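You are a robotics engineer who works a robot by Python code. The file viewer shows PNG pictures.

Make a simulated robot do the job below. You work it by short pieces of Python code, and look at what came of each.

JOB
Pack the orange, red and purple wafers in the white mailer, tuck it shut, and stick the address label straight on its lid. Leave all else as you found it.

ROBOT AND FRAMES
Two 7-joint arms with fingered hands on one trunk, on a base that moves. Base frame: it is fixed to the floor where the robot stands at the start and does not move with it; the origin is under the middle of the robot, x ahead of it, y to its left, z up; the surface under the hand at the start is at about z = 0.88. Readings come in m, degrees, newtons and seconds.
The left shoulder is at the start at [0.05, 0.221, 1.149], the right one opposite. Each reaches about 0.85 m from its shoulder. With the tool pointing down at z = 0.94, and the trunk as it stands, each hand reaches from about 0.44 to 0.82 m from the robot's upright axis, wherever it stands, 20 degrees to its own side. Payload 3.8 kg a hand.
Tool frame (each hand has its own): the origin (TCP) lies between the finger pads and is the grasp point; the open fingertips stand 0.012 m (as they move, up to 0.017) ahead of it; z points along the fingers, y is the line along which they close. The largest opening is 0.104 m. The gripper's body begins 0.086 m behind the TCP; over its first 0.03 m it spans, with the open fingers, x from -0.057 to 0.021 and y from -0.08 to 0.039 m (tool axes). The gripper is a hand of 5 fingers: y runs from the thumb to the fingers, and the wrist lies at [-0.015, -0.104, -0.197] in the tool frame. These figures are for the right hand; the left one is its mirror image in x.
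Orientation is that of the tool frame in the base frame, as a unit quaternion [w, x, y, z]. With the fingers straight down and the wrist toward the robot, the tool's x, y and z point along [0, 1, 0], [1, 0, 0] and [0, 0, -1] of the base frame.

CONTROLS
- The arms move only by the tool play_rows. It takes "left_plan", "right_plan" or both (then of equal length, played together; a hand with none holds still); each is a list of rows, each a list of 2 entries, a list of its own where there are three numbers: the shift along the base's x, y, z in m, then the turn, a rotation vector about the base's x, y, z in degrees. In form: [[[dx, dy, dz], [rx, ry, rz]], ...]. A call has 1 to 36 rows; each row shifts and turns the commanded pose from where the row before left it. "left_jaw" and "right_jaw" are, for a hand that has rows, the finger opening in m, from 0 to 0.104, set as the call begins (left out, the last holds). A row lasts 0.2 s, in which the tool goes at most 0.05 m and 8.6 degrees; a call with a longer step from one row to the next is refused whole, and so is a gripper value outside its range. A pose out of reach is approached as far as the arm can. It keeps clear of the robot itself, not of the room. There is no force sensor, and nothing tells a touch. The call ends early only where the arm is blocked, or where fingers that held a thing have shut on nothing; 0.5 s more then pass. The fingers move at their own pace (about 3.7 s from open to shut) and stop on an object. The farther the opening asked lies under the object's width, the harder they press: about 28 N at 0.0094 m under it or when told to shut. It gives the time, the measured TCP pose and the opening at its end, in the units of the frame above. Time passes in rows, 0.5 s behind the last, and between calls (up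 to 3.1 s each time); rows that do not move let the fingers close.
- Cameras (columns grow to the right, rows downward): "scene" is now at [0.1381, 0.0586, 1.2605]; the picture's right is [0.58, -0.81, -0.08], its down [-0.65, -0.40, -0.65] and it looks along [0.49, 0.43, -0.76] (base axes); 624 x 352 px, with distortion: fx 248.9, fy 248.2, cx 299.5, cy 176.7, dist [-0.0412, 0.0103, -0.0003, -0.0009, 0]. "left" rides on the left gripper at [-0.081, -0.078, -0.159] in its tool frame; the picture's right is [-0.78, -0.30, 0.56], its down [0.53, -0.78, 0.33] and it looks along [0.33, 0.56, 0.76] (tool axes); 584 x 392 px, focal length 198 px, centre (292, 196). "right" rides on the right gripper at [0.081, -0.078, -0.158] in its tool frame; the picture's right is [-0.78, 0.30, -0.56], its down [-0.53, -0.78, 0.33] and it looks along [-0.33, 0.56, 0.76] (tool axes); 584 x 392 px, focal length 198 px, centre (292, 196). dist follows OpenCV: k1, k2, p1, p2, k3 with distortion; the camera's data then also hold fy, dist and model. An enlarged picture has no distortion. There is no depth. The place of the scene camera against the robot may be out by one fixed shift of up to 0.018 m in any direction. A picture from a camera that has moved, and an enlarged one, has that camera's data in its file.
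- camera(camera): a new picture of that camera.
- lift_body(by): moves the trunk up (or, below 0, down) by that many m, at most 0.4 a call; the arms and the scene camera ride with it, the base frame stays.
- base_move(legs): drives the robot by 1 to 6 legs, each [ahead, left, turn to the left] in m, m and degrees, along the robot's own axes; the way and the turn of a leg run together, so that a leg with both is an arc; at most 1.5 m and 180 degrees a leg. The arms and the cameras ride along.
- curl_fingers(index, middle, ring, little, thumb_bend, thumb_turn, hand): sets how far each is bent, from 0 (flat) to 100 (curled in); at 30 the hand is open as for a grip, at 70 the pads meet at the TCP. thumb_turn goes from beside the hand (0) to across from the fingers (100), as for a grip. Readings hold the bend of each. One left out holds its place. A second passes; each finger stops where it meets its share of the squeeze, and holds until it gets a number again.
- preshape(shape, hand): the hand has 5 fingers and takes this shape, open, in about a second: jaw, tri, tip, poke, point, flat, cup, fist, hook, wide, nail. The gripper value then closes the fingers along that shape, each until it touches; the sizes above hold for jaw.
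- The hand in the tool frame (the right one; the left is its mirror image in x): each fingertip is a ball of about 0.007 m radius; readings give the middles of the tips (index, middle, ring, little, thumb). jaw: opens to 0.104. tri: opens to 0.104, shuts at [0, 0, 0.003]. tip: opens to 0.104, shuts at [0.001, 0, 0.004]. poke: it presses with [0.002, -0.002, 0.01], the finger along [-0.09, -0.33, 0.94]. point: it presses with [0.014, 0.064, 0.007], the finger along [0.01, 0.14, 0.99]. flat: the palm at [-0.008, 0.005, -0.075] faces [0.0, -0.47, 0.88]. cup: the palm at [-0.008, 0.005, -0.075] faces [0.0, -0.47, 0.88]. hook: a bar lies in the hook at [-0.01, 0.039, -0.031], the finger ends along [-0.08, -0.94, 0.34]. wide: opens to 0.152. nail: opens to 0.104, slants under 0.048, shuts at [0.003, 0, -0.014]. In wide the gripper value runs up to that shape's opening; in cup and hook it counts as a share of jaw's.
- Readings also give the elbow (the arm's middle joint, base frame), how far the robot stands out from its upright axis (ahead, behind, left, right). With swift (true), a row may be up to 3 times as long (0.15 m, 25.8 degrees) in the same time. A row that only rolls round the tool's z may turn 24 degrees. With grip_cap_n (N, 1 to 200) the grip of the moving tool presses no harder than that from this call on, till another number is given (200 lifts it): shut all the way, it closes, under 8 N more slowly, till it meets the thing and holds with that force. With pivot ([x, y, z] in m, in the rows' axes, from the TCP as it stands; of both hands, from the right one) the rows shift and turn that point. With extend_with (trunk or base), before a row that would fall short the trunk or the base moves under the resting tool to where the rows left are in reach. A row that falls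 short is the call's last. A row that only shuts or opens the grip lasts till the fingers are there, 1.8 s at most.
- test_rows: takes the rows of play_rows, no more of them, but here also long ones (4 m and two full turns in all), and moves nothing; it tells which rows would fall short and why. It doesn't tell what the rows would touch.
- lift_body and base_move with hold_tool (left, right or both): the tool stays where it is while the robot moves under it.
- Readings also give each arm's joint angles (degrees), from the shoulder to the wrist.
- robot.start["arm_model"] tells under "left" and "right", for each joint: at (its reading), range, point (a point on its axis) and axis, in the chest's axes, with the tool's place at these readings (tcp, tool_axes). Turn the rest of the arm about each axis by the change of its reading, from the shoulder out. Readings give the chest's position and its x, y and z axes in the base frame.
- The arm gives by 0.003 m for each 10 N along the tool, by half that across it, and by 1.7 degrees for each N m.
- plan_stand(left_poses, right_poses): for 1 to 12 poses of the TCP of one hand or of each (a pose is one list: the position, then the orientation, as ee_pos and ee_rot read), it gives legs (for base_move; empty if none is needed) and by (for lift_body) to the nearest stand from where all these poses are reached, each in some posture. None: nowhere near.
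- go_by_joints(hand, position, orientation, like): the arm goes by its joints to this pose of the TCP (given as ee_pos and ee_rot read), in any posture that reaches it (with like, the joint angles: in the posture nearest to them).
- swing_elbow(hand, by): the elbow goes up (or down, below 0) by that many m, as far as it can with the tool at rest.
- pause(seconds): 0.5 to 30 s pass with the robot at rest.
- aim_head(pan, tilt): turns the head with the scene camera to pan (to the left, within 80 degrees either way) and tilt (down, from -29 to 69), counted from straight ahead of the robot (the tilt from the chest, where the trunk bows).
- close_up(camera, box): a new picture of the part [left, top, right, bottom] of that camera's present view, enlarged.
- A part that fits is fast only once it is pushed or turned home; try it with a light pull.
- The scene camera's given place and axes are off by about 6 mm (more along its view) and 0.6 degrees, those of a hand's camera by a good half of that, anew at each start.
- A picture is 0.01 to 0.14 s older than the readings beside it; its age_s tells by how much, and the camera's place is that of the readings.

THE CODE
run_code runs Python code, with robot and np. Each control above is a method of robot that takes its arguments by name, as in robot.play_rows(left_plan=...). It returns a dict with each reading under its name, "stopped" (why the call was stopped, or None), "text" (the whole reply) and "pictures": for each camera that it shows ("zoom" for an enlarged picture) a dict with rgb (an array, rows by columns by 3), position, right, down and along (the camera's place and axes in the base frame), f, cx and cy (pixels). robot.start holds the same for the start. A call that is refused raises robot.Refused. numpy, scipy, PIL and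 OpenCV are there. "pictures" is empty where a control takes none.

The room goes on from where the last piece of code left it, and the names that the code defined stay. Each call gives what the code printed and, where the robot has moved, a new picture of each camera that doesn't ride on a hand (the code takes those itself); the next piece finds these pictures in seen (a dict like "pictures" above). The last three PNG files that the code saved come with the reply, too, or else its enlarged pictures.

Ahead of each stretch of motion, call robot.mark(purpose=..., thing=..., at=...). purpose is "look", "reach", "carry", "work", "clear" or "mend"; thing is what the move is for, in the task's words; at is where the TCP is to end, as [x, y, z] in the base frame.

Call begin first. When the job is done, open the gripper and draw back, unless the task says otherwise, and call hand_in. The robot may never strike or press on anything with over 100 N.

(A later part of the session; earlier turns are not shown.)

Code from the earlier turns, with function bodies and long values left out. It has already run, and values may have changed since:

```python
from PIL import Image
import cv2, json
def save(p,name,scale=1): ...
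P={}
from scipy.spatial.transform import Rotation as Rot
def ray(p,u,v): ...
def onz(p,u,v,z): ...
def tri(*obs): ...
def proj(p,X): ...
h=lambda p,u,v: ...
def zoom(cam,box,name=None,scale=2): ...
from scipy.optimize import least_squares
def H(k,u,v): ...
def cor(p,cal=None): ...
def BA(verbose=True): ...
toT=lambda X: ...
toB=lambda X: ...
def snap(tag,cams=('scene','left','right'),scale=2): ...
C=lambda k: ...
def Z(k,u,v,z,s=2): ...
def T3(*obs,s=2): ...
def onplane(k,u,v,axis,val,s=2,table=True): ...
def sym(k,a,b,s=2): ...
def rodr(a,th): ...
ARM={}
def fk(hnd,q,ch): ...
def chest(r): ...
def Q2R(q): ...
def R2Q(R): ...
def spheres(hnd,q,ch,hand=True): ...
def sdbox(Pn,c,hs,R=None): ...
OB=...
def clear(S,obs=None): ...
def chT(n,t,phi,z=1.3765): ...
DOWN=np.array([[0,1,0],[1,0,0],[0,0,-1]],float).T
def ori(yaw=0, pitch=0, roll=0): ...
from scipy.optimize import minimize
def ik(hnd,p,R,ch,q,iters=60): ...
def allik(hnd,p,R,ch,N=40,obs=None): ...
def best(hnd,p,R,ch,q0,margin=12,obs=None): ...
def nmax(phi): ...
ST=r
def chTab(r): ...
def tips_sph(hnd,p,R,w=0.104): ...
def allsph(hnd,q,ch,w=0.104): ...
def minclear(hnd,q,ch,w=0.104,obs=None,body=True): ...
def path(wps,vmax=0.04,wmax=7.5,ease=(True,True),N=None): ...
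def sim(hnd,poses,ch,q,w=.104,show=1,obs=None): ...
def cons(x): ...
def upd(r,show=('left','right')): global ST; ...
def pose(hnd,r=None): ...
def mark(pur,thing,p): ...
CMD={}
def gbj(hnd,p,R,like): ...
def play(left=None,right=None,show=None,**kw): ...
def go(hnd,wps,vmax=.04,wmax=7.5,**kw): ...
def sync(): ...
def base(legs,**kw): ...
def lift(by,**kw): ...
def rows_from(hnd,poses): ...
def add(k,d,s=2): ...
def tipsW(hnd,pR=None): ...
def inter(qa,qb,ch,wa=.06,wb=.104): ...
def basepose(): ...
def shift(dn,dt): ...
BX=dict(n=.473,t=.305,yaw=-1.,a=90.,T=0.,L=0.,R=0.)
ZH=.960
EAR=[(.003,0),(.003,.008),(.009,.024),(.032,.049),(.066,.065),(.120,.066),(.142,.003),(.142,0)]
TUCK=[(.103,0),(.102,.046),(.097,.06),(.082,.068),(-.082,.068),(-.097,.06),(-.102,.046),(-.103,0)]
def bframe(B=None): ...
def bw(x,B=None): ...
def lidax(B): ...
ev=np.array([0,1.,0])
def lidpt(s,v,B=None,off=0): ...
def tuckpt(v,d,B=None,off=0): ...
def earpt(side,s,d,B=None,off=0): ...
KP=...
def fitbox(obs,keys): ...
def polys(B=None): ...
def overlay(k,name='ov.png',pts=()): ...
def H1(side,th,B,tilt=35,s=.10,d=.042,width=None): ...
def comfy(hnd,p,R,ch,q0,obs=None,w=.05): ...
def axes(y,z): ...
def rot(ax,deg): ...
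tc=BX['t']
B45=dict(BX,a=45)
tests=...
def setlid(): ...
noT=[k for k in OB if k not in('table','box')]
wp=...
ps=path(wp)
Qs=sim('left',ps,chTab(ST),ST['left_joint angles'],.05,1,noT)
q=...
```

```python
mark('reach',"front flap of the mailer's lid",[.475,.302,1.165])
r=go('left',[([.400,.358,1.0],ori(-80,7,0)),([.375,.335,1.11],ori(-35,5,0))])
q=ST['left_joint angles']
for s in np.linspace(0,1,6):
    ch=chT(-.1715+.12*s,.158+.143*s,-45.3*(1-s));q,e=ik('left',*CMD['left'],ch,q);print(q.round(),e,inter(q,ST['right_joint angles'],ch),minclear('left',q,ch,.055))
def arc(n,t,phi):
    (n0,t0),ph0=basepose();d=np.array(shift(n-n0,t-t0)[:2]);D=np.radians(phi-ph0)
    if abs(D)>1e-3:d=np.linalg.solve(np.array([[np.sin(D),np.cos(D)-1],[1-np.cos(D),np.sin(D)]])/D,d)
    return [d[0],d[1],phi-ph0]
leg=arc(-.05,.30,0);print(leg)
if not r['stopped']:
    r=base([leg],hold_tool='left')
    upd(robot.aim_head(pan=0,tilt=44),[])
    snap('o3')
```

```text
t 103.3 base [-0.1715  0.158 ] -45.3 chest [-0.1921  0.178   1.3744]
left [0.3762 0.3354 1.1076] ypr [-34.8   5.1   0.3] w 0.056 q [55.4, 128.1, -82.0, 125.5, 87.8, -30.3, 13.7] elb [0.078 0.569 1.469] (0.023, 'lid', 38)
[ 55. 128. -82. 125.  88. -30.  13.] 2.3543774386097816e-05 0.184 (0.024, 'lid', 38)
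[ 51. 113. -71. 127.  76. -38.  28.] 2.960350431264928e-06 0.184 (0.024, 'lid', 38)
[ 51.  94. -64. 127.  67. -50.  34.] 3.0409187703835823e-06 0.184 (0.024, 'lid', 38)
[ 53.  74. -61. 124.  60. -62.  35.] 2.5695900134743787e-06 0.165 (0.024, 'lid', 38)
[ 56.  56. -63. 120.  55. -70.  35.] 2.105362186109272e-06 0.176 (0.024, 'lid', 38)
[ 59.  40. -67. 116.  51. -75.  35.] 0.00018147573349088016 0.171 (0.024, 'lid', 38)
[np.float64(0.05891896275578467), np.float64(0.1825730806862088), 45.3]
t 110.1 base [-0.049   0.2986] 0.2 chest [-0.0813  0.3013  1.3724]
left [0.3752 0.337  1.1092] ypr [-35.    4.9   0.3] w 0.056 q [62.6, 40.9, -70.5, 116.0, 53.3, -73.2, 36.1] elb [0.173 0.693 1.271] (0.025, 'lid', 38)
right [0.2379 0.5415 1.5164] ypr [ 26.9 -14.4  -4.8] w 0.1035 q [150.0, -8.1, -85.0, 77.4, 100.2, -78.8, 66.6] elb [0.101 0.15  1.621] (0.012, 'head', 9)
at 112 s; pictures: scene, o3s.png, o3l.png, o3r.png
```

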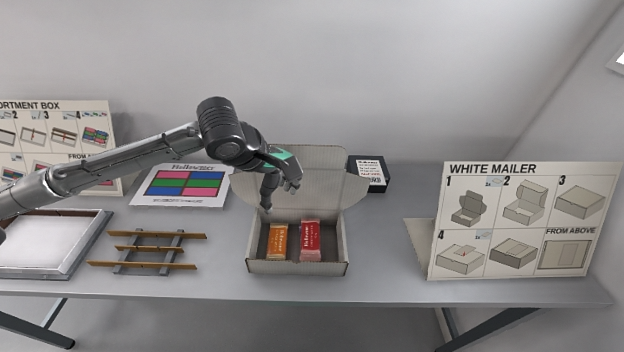

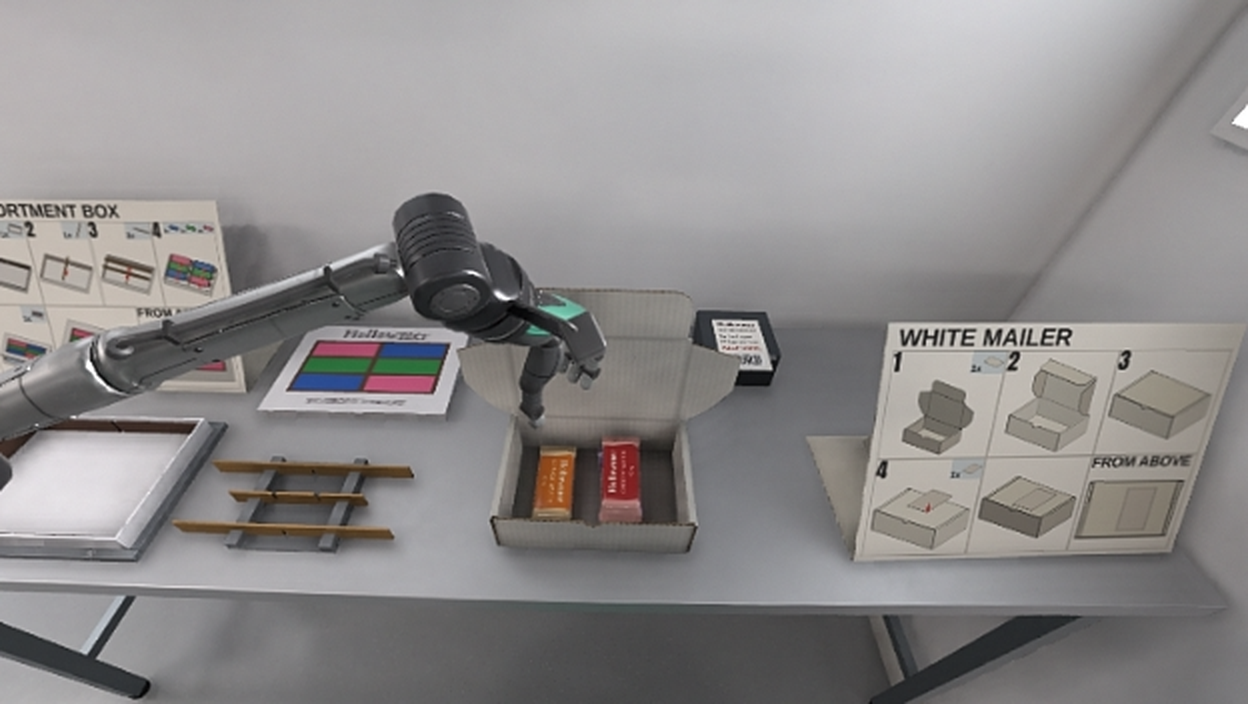

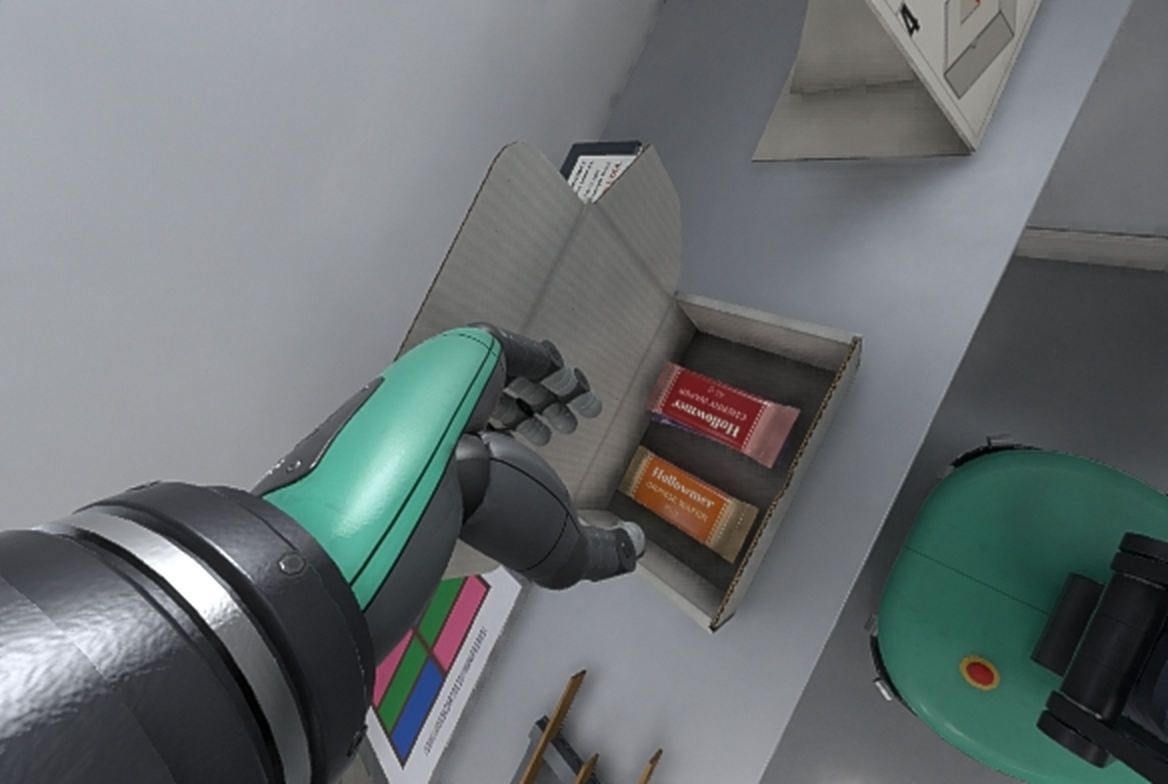

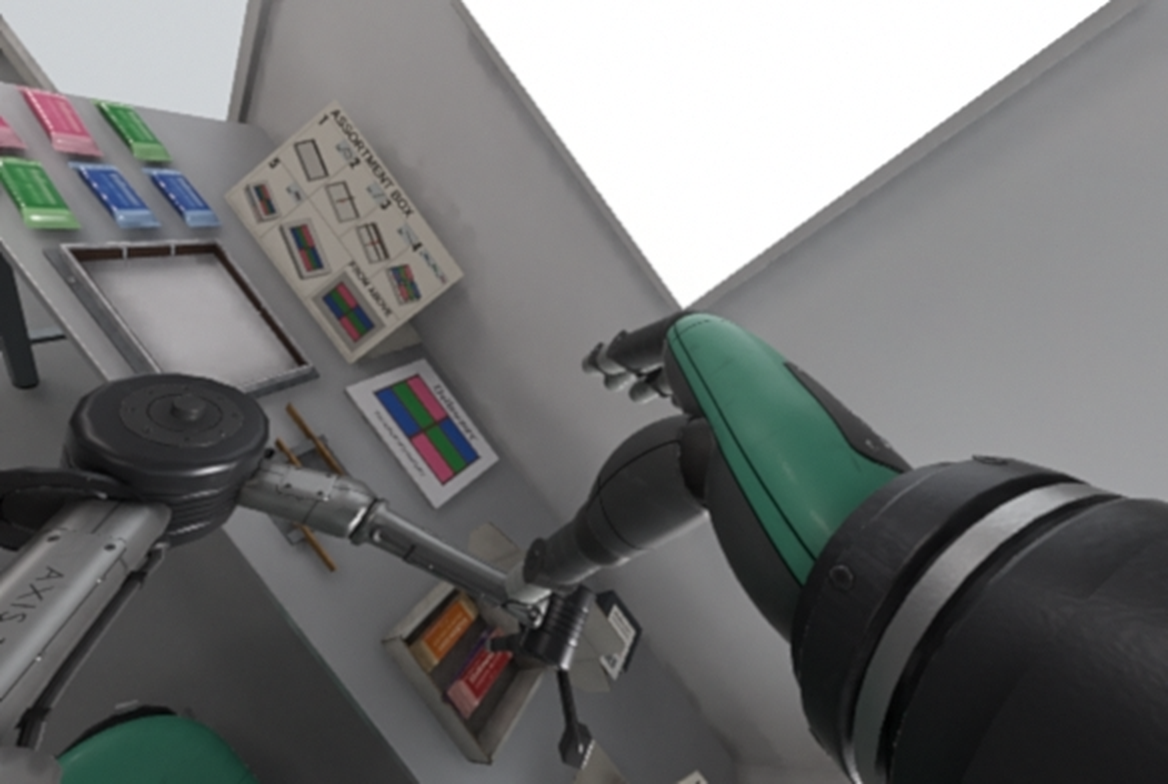

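```python
fitbox({'o3l':dict(FLt=(712,633),FRt=(861,336),BRt=(677,291),earR=(650,144)),'o3s':dict(FLt=(489,517),FRt=(699,524),FLb=(497,546),FRb=(691,553),earR=(741,362))},['n','t','yaw','a']);setlid()
def pad(ps,n,front=0,p0=None): return [p0]*front+ps+[ps[-1]]*(n-front-len(ps))
psR=path([CMD['right'],(np.array([.36,.28,1.47]),ori(30,-8,10)),(np.array([.46,.08,1.20]),ori(40,0,30))],vmax=.045)
psL=path([CMD['left'],(np.array([.392,.318,1.198]),ori(-12,5,0)),(np.array([.470,.30,1.208]),ori(-.6,5,-1)),(np.array([BX['n'],.30,1.170]),ori(-.6,5,-1))],vmax=.03)
n=max(len(psR),len(psL)+9);psR=pad(psR,n);psL=pad(psL,n,n-len(psL),CMD['left'])
QR=sim('right',psR,chTab(ST),ST['right_joint angles'],.104,2)
QL=sim('left',psL,chTab(ST),ST['left_joint angles'],.03,2)
print([inter(a,b,chTab(ST)) for a,b in zip(QL,QR)])
```

```text
{'n': 0.4763, 't': 0.3065, 'yaw': -1.0, 'a': 89.4, 'T': 0.0, 'L': 0.0, 'R': 0.0} res mm [2.6 1.4 2.1 2.7 2.  0.5 3.6 3.1 5. ]
0 [0.246 0.524 1.516] [149.  -4. -85.  81. 100. -78.  66.] 0.0 (0.026, 'head', 10) [0.11 0.13 1.62]
2 [0.278 0.454 1.511] [144.  11. -86.  93. 100. -75.  64.] 0.0 (0.062, 'head', 22) [0.13 0.06 1.61]
4 [0.314 0.378 1.498] [138.  26. -87. 102. 101. -72.  57.] 0.0 (0.094, 'head', 27) [ 0.14 -0.02  1.58]
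6 [0.349 0.303 1.478] [131.  40. -87. 105. 104. -69.  46.] 0.0 (0.136, 'head', 27) [ 0.14 -0.09  1.53]
8 [0.383 0.233 1.443] [123.  51. -87. 104. 109. -67.  32.] 0.0 (0.183, 'head', 27) [ 0.13 -0.13  1.49]
10 [0.411 0.177 1.386] [114.  59. -89. 102. 114. -65.  18.] 0.0 (0.195, 'lid', 33) [ 0.12 -0.15  1.45]
12 [0.433 0.132 1.316] [105.  63. -90.  96. 120. -63.   3.] 0.0 (0.134, 'lid', 33) [ 0.12 -0.16  1.41]
14 [0.452 0.096 1.241] [ 95.  62. -92.  86. 127. -62. -12.] 0.0 (0.083, 'lid', 32) [ 0.12 -0.16  1.39]
16 [0.46 0.08 1.2 ] [ 90.  60. -92.  79. 131. -63. -20.] 0.0 (0.075, 'card', 35) [ 0.13 -0.16  1.37]
18 [0.46 0.08 1.2 ] [ 90.  60. -92.  79. 131. -63. -20.] 0.0 (0.075, 'card', 35) [ 0.13 -0.16  1.37]
0 [0.375 0.337 1.109] [ 63.  41. -71. 116.  53. -73.  36.] 0.0 (0.031, 'lid', 38) [0.17 0.69 1.27]
2 [0.375 0.337 1.109] [ 63.  41. -71. 116.  53. -73.  36.] 0.0 (0.031, 'lid', 38) [0.17 0.69 1.27]
4 [0.375 0.337 1.109] [ 63.  41. -71. 116.  53. -73.  36.] 0.0 (0.031, 'lid', 38) [0.17 0.69 1.27]
6 [0.375 0.337 1.109] [ 63.  41. -71. 116.  53. -73.  36.] 0.0 (0.031, 'lid', 38) [0.17 0.69 1.27]
8 [0.375 0.337 1.109] [ 63.  41. -71. 116.  53. -73.  36.] 0.0 (0.031, 'lid', 38) [0.17 0.69 1.27]
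10 [0.377 0.332 1.142] [ 66.  39. -69. 117.  53. -80.  44.] 0.0 (0.032, 'lid', 38) [0.18 0.68 1.28]
12 [0.387 0.322 1.191] [ 71.  32. -66. 114.  53. -92.  57.] 0.0 (0.052, 'lid', 33) [0.21 0.66 1.3 ]
14 [0.429 0.307 1.205] [ 75.  25. -67. 103.  50. -95.  62.] 0.0 (0.024, 'lid', 32) [0.23 0.62 1.31]
16 [0.474 0.3   1.198] [ 76.  20. -68.  91.  48. -92.  61.] 0.0 (0.015, 'lid', 32) [0.23 0.6  1.31]
18 [0.476 0.3   1.17 ] [ 73.  20. -69.  91.  46. -89.  62.] 0.0 (0.011, 'lid', 32) [0.23 0.6  1.3 ]
[0.177, 0.17, 0.156, 0.143, 0.137, 0.139, 0.145, 0.151, 0.154, 0.147, 0.138, 0.136, 0.138, 0.136, 0.134, 0.133, 0.136, 0.138, 0.14]
at 112 s; pictures: none, as the robot has not moved
```

```python
r=play(left=psL,right=psR,left_jaw=.03,right_jaw=.045)
snap('o4');print(tipsW('left'))
```

```text
t 115.9 base [-0.0489  0.2985] 0.2 chest [-0.081   0.3008  1.3726]
left [0.4765 0.2991 1.1699] ypr [-0.6  5.  -0.9] w 0.0315 q [72.9, 20.0, -68.6, 91.0, 45.3, -89.4, 61.7] elb [0.234 0.599 1.297] (0.011, 'lid', 35)
right [0.4608 0.0809 1.1998] ypr [39.9  0.1 30.1] w 0.0454 q [90.6, 60.0, -92.2, 79.8, 131.1, -63.3, -20.1] elb [ 0.131 -0.155  1.373] (0.08, 'card', 35)
[[0.4971 0.2928 1.1647]
 [0.4979 0.3097 1.1643]
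 [0.5001 0.3264 1.1681]
 [0.503  0.3417 1.179 ]
 [0.4532 0.2995 1.1685]]
at 116 s; pictures: scene, o4s.png, o4l.png, o4r.png
```

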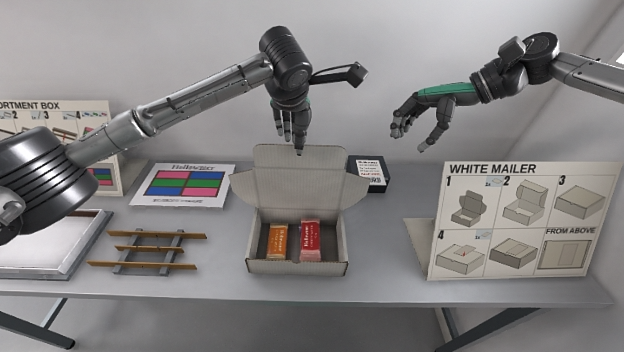

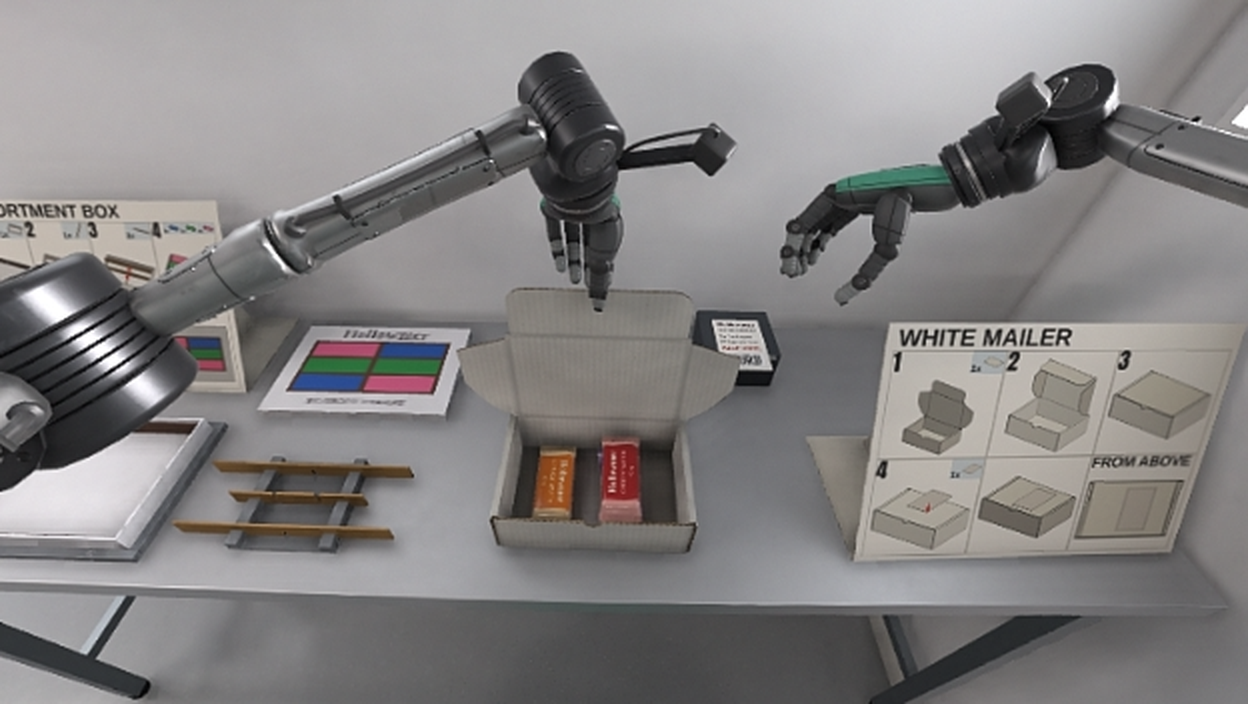

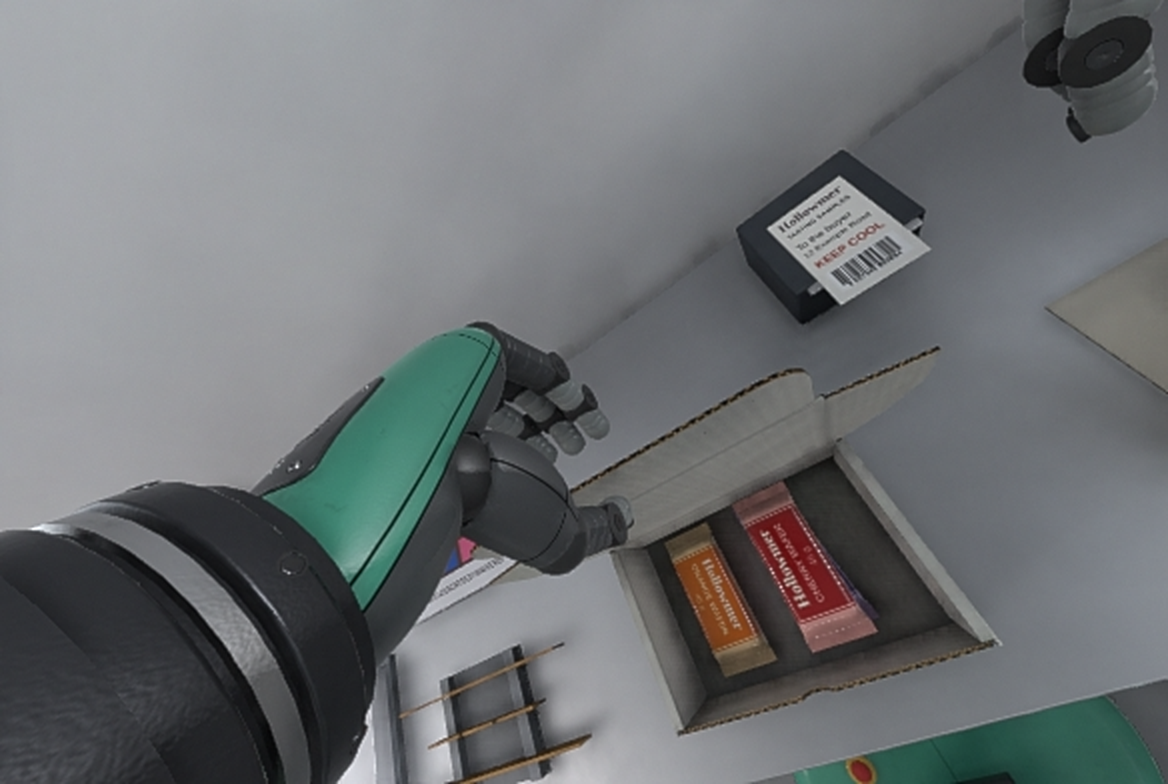

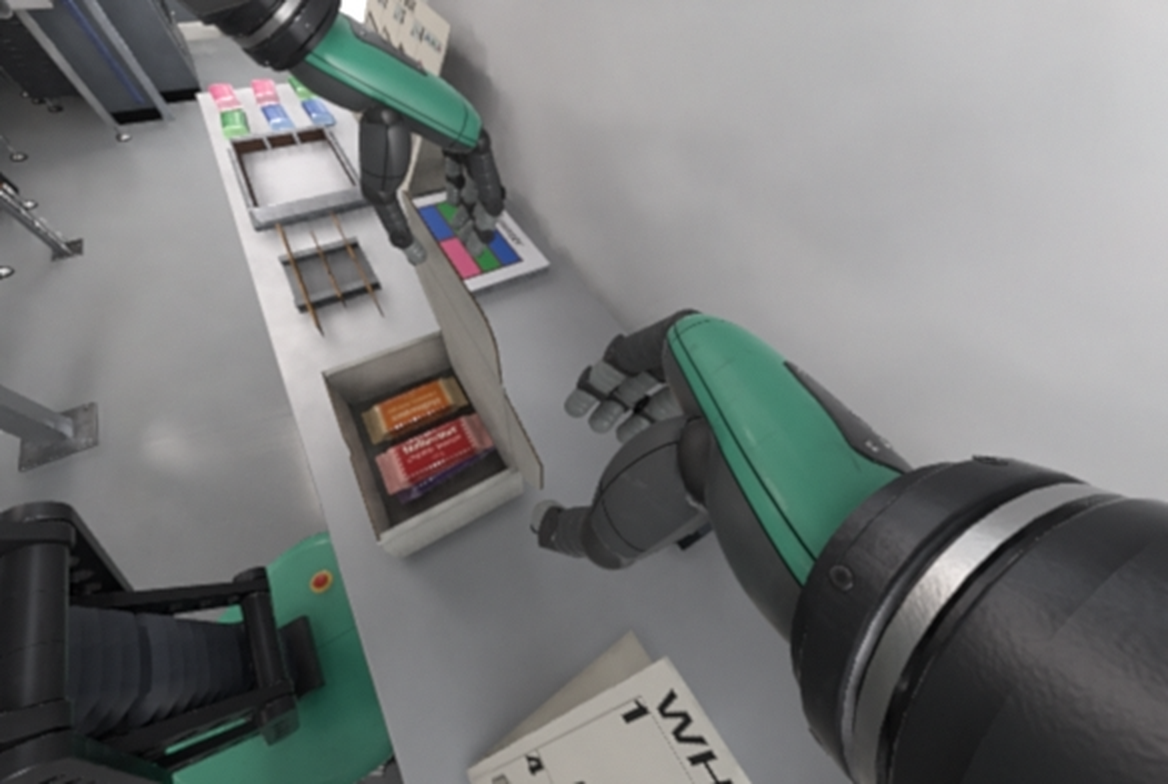

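```python
fitbox({'o4l':dict(FLt=(678,735),FRt=(1001,644),BRt=(842,439),BLt=(609,550),earR=(940,348),edge=(690,425)),'o4s':dict(FLt=(489,517),FRt=(699,524),earR=(741,362),earL=(458,350)),'o4r':dict(FLt=(322,371),FRt=(380,547),earR=(541,465))},['n','t','yaw','a'])
def pinchpose(T,a,pitch,d=.0575,v=-.006):
    R=ori(BX['yaw'],pitch,-1);return tuckpt(v,d,dict(BX,T=T,a=a))-R@[0,0,.0035],R
print(pinchpose(0,90,5)[0],CMD['left'][0])
r=play(left=[pinchpose(0,90,5)]*1,left_jaw=0.,grip_cap_n=15)
if r['left_width']>.008:r=play(left=[CMD['left']],left_jaw=0.)
wp=[CMD['left']]+[pinchpose(T,90+a,5-(T-a)-lead) for T,a,lead in [(15,2,4),(30,4,6),(45,6,6),(60,8,6),(75,10,5)]]
mark('work',"front flap of the mailer's lid",wp[-1][0])
r=play(left=path(wp,vmax=.01,wmax=5))
zoom('right',[130,20,330,280],'o5r');zoom('scene',[200,110,400,290],'o5s');print(tipsW('left'))
```

```text
{'n': 0.4749, 't': 0.3063, 'yaw': -1.3, 'a': 89.9, 'T': 0.0, 'L': 0.0, 'R': 0.0} res mm [1.6 1.1 0.7 2.7 1.8 0.8 1.2 2.1 4.1 0.2 4.5 6.3 1.8]
[0.4751 0.3004 1.17  ] [0.4763 0.3    1.17  ]
t 116.6 base [-0.0489  0.2985] 0.2 chest [-0.081   0.3008  1.3726]
left [0.4758 0.2999 1.1709] ypr [-1.   5.1 -1. ] w 0.0188 q [72.8, 20.2, -68.5, 91.4, 45.5, -89.4, 61.3] elb [0.233 0.597 1.297] (0.004, 'lid', 32)
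t 117.3 base [-0.0489  0.2985] 0.2 chest [-0.081   0.3007  1.3726]
left [0.4758 0.2997 1.1712] ypr [-1.   5.1 -1. ] w 0.0 q [72.9, 20.2, -68.5, 91.4, 45.5, -89.4, 61.3] elb [0.233 0.597 1.297] (-0.005, 'lid', 32)
t 121.0 base [-0.0489  0.2985] 0.2 chest [-0.081   0.3013  1.3717]
left [0.4435 0.3006 1.1343] ypr [ -1.2 -65.3  -1.4] w 0.0 q [57.2, 28.3, -101.1, 107.8, -50.2, -88.0, 105.7] elb [0.182 0.639 1.219] (0.016, 'lid', 32)
[[0.4499 0.2932 1.138 ]
 [0.4507 0.3106 1.1374]
 [0.4488 0.3296 1.1372]
 [0.4346 0.3432 1.1404]
 [0.443  0.2997 1.1279]]
at 121 s; pictures: scene, o5r.png, o5s.png
```

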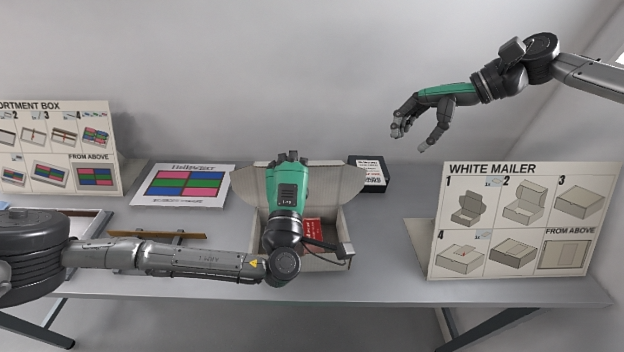

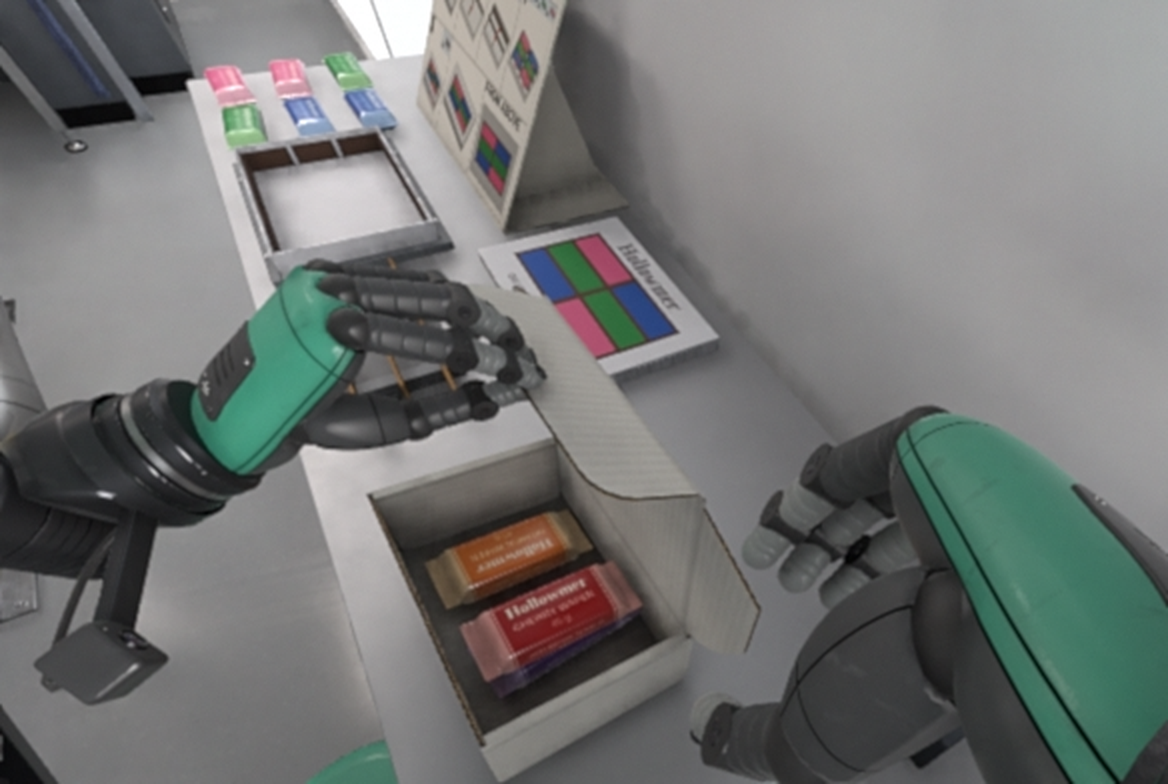

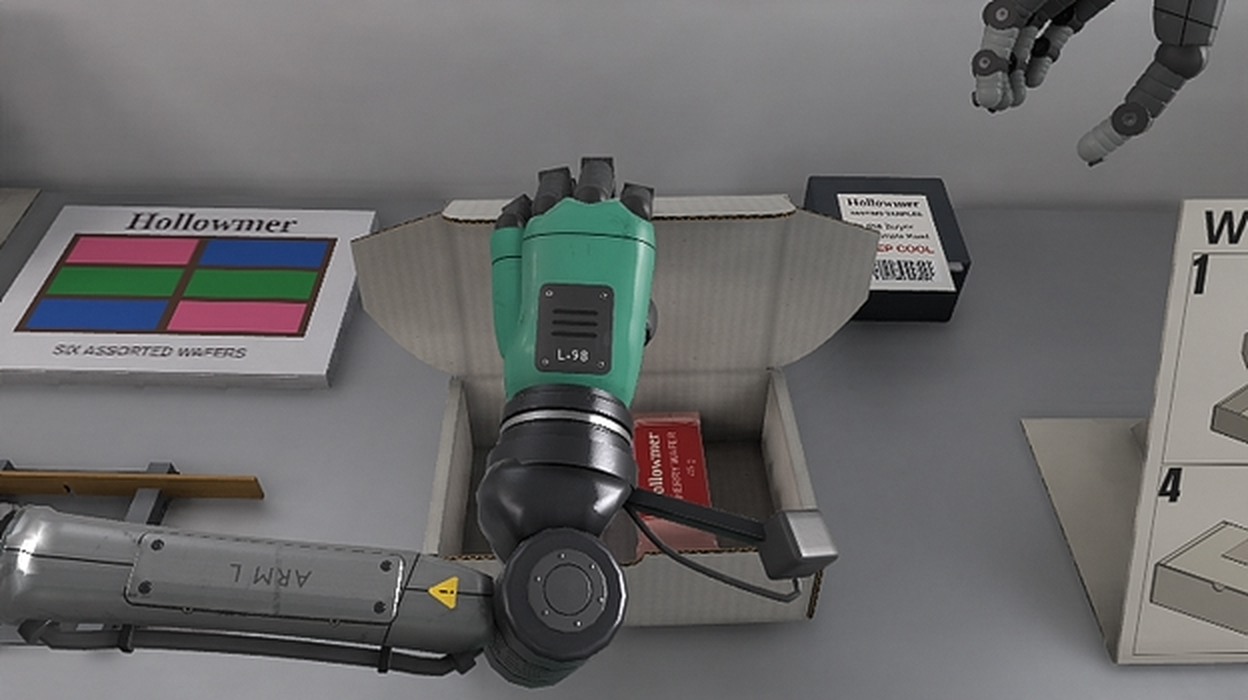

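```python
fitbox({'o5r':dict(earR=(760,608),edge=(556,437),lidR=(703,497)),'o5s':dict(earR=(880,233),earL=(350,241),edge=(720,218))},['a','T'])
r=upd(robot.curl_fingers(hand='left',thumb_bend=35),['left']);print(r['left_bend'],tipsW('left'))
tipc=np.mean(ST['left_fingertips'][:2],0)
def presspose(T,a,pitch,d=.054,v=-.004):
    R=ori(BX['yaw'],pitch,-1);return tuckpt(v,d,dict(BX,T=T,a=a),.007)-R@tipc,R
print(presspose(75,100,-65)[0],CMD['left'][0])
wp=[CMD['left']]+[presspose(T,a,pi) for T,a,pi in [(90,102,-64),(105,104,-62),(120,105,-60),(135,105,-60)]]
r=play(left=path(wp,vmax=.008,wmax=5))
zoom('right',[130,20,330,280],'o6r');zoom('scene',[200,110,400,290],'o6s');snap('o6',['left']);print(tipsW('left'))
```

```text
{'n': 0.4749, 't': 0.3063, 'yaw': -1.3, 'a': 102.4, 'T': 72.2, 'L': 0.0, 'R': 0.0} res mm [ 7.8  2.1  4.9  8.8 11.4  1. ]
t 122.3 base [-0.0489  0.2985] 0.2 chest [-0.0811  0.3014  1.3717]
left [0.4441 0.3008 1.1339] ypr [ -1.  -65.2  -1.5] w 0.0423 q [57.1, 28.2, -101.0, 107.7, -50.1, -88.0, 105.7] elb [0.182 0.632 1.219] (0.007, 'lid', 32)
[66.0, 68.0, 69.0, 72.0, 36.0, 100.0] [[0.4512 0.2936 1.1394]
 [0.4525 0.3113 1.1386]
 [0.4493 0.3296 1.1382]
 [0.435  0.3433 1.14  ]
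 [0.427  0.3057 1.0893]]
[0.4469 0.3011 1.1308] [0.4454 0.301  1.1325]
t 124.5 base [-0.0489  0.2985] 0.2 chest [-0.0809  0.3015  1.3712]
left [0.4546 0.3018 1.0817] ypr [ -1.3 -60.4  -1.4] w 0.042 q [54.8, 26.4, -102.0, 101.0, -47.8, -84.4, 110.0] elb [0.182 0.63  1.21 ] (-0.005, 'lid', 32)
[[0.4617 0.2937 1.0839]
 [0.4656 0.3126 1.0862]
 [0.4603 0.3298 1.0844]
 [0.4458 0.3449 1.0885]
 [0.4329 0.3071 1.0377]]
at 124 s; pictures: scene, o6r.png, o6s.png, o6l.png
```

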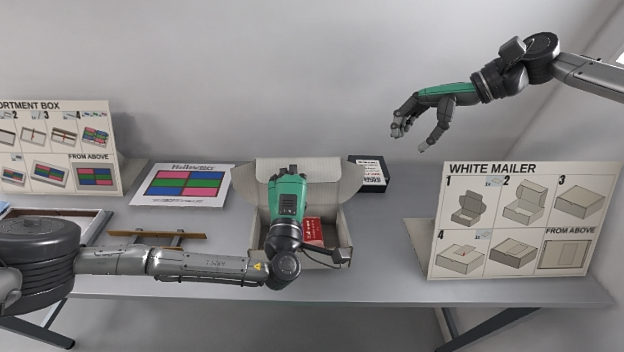

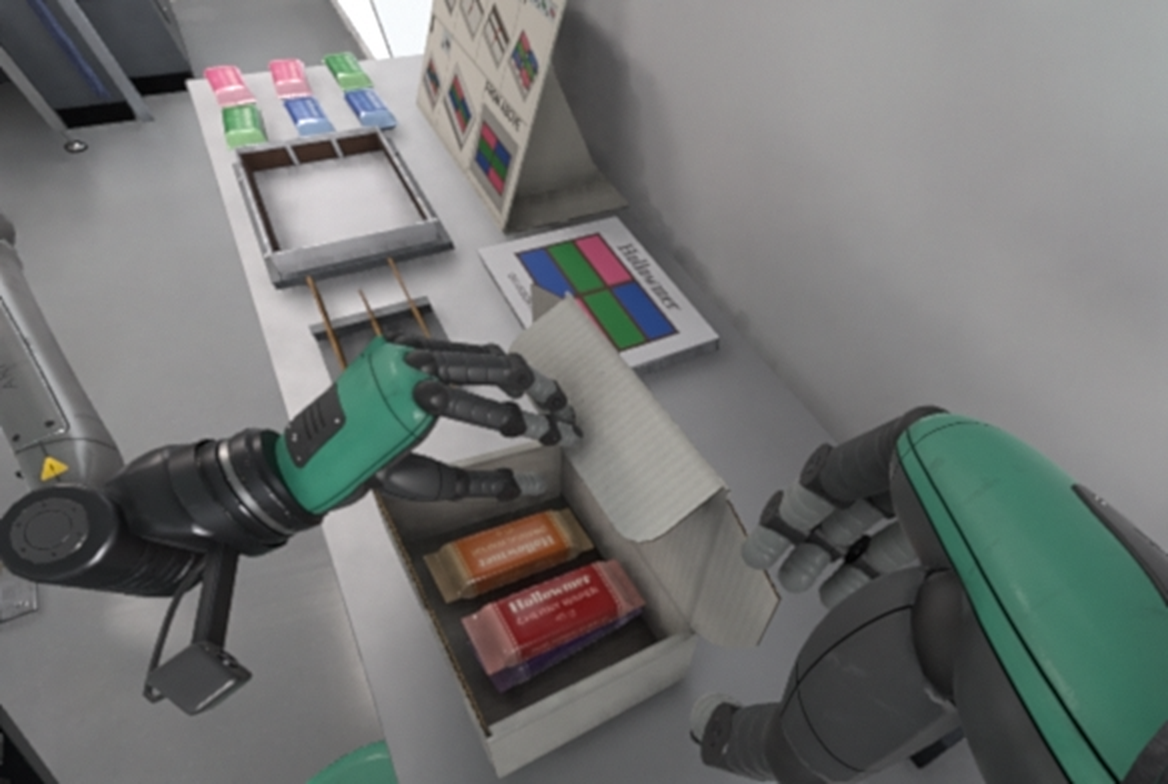

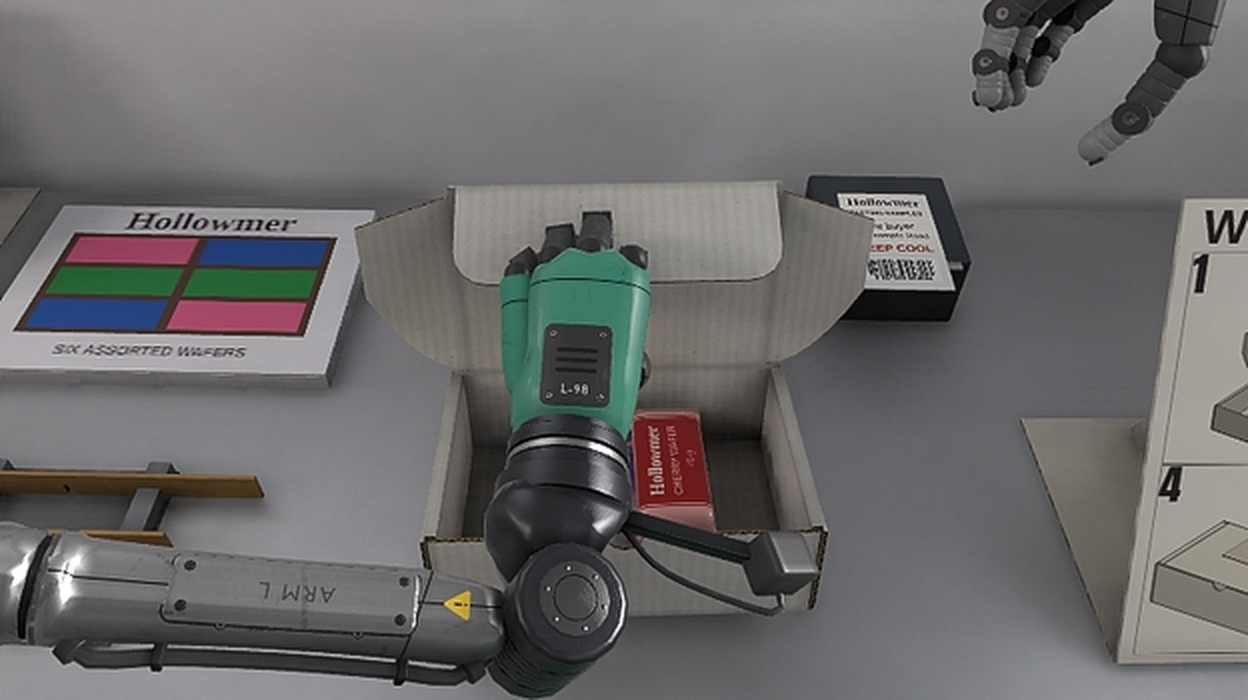

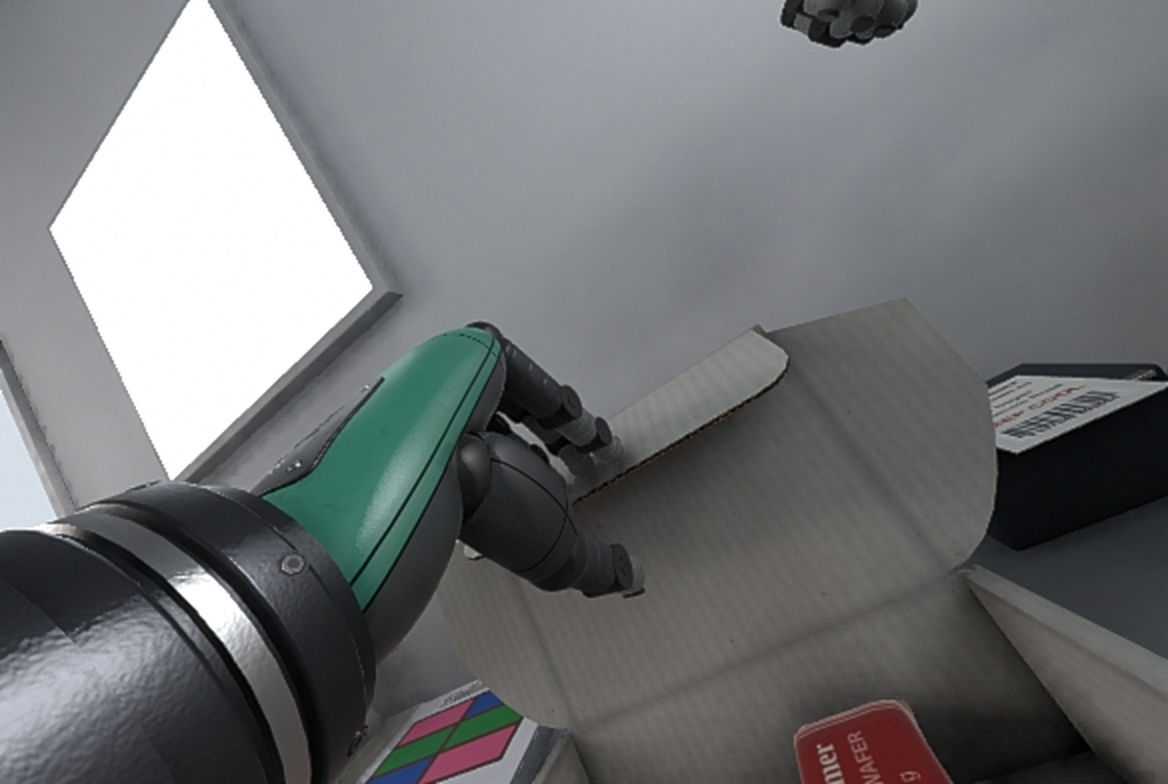

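```python
fitbox({'o6r':dict(earR=(780,597),edge=(600,497),lidR=(729,489)),'o6s':dict(earR=(874,220),earL=(354,229),edge=(720,282)),'o6l':dict(earR=(903,297),edge=(690,435))},['a','T'])
wp=[CMD['left']]+[presspose(T,a,pi) for T,a,pi in [(128,96,-60),(110,90,-56),(90,88,-50),(75,88,-45)]]
mark('clear',"front flap of the mailer's lid",wp[-1][0])
r=play(left=path(wp,vmax=.009,wmax=5))
zoom('right',[130,20,330,280],'o7r');zoom('scene',[200,110,400,290],'o7s');snap('o7',['left']);print(tipsW('left'))
```

```text
{'n': 0.4749, 't': 0.3063, 'yaw': -1.3, 'a': 109.8, 'T': 131.2, 'L': 0.0, 'R': 0.0} res mm [ 8.6  1.1  6.2 10.2 12.1  0.2  6.8  0.3]
t 127.0 base [-0.0489  0.2985] 0.2 chest [-0.081   0.3013  1.3731]
left [0.4104 0.3013 1.1267] ypr [ -1.2 -44.9  -1.2] w 0.042 q [58.0, 31.7, -94.6, 121.0, -26.5, -88.7, 94.4] elb [0.179 0.651 1.231] (0.034, 'lid', 32)
[[0.4179 0.2932 1.1268]
 [0.4183 0.3119 1.1264]
 [0.4166 0.3293 1.128 ]
 [0.4037 0.3442 1.136 ]
 [0.3778 0.3067 1.0901]]
at 127 s; pictures: scene, o7r.png, o7s.png, o7l.png
```

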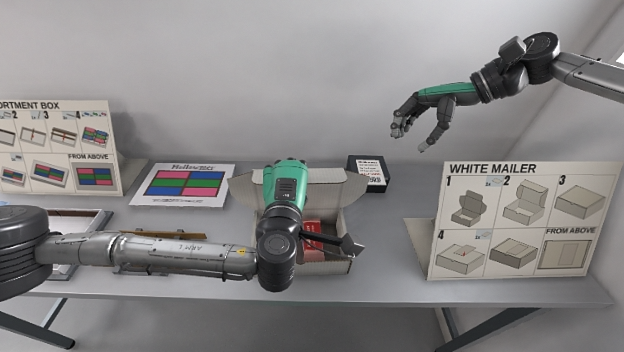

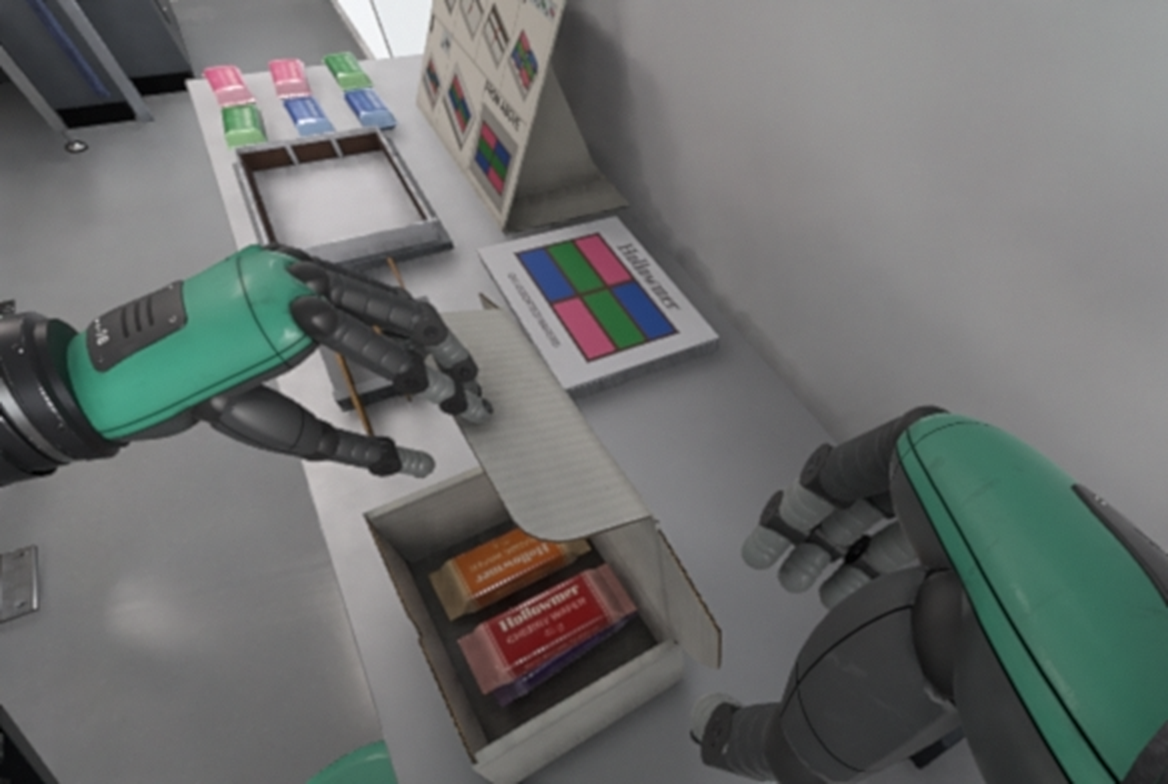

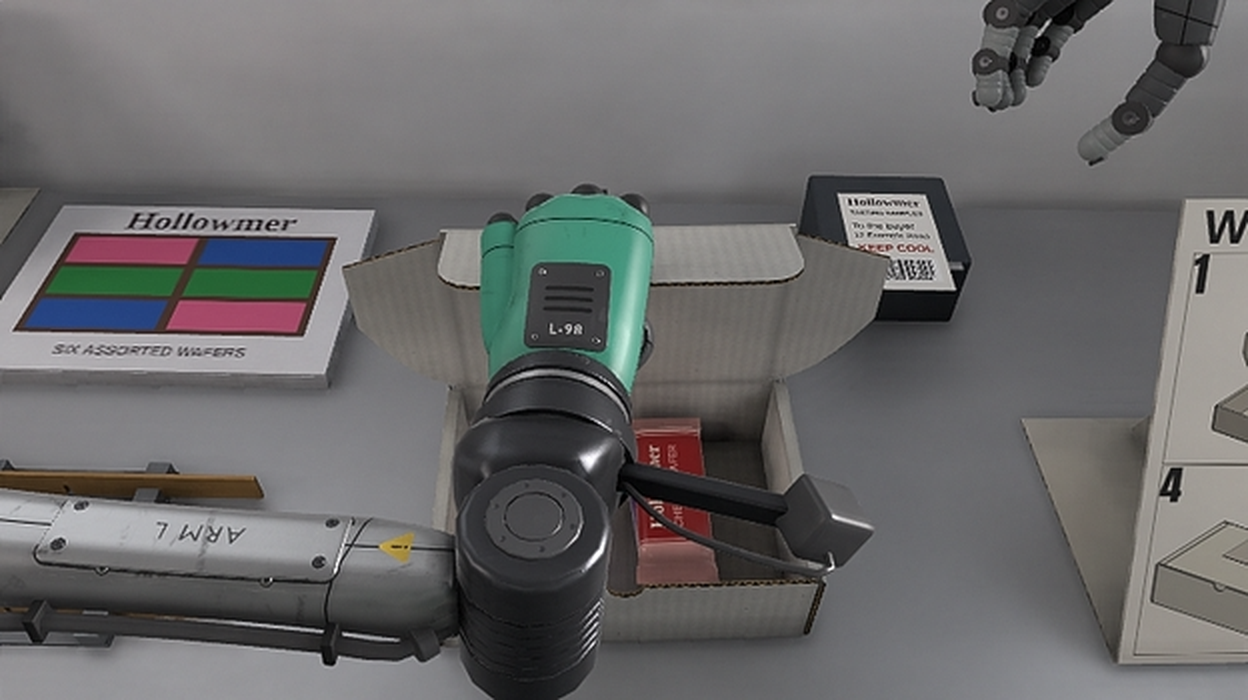

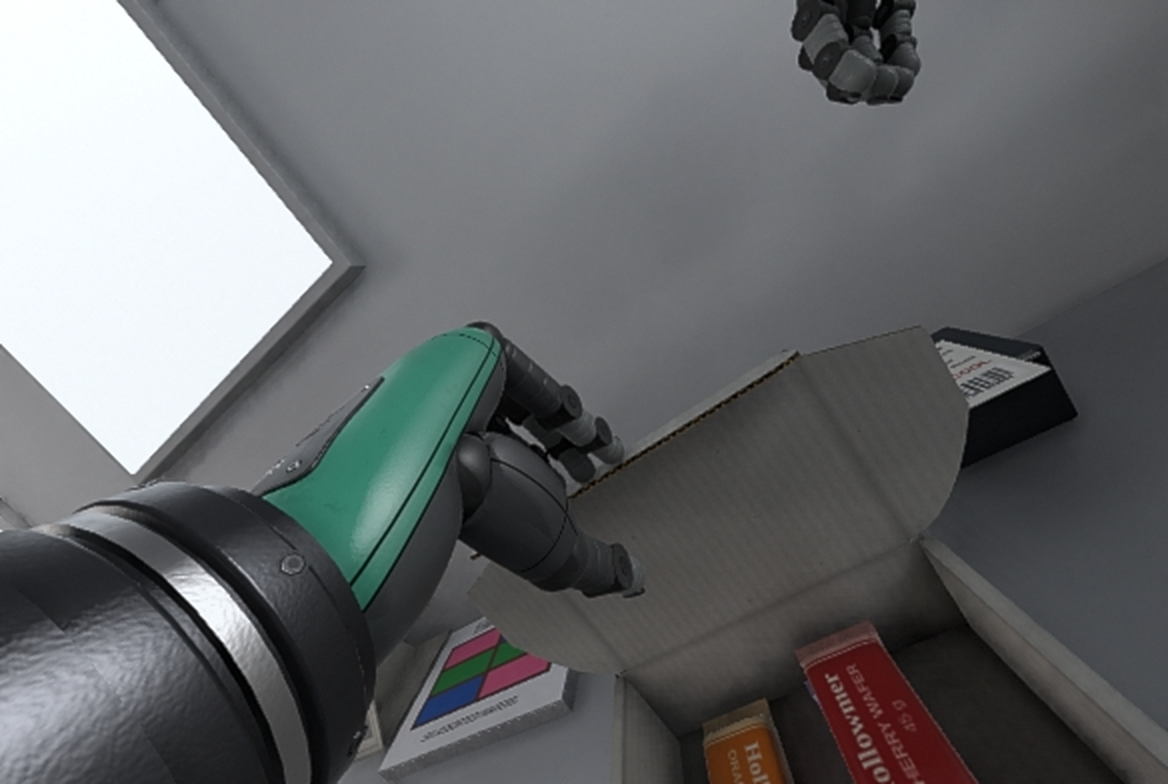

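```python
fitbox({'o7r':dict(earR=(721,630),edge=(490,480),FLt=(364,515),FRt=(473,769)),'o7s':dict(earR=(888,257),earL=(342,268),edge=(720,283),FRt=(829,584),FRb=(809,634)),'o7l':dict(earR=(920,326),edge=(690,422),BRt=(928,535))},['n','t','yaw','a','T'])
r=go('left',[(CMD['left'][0]+[.012,0,.028],ori(-1.3,-35,-1))],vmax=.01)
zoom('right',[130,20,330,280],'o8r');zoom('scene',[200,110,400,290],'o8s');snap('o8',['left']);print(tipsW('left'))
```

```text
{'n': 0.4675, 't': 0.3074, 'yaw': 3.2, 'a': 90.9, 'T': 75.7, 'L': 0.0, 'R': 0.0} res mm [2.6 1.9 1.3 4.3 2.9 2.4 1.7 2.  3.9 1.5 0.8 0.9]
t 128.4 base [-0.0489  0.2985] 0.2 chest [-0.0811  0.3013  1.3731]
left [0.421  0.3019 1.1544] ypr [ -0.8 -34.8  -1.4] w 0.0451 q [61.3, 31.8, -85.3, 122.6, -7.9, -87.9, 86.4] elb [0.19  0.656 1.251] (0.018, 'lid', 32)
[[0.4285 0.2939 1.1532]
 [0.4287 0.3126 1.1527]
 [0.4272 0.33   1.1547]
 [0.4158 0.3448 1.1648]
 [0.3804 0.3081 1.1226]]
at 128 s; pictures: scene, o8r.png, o8s.png, o8l.png
```

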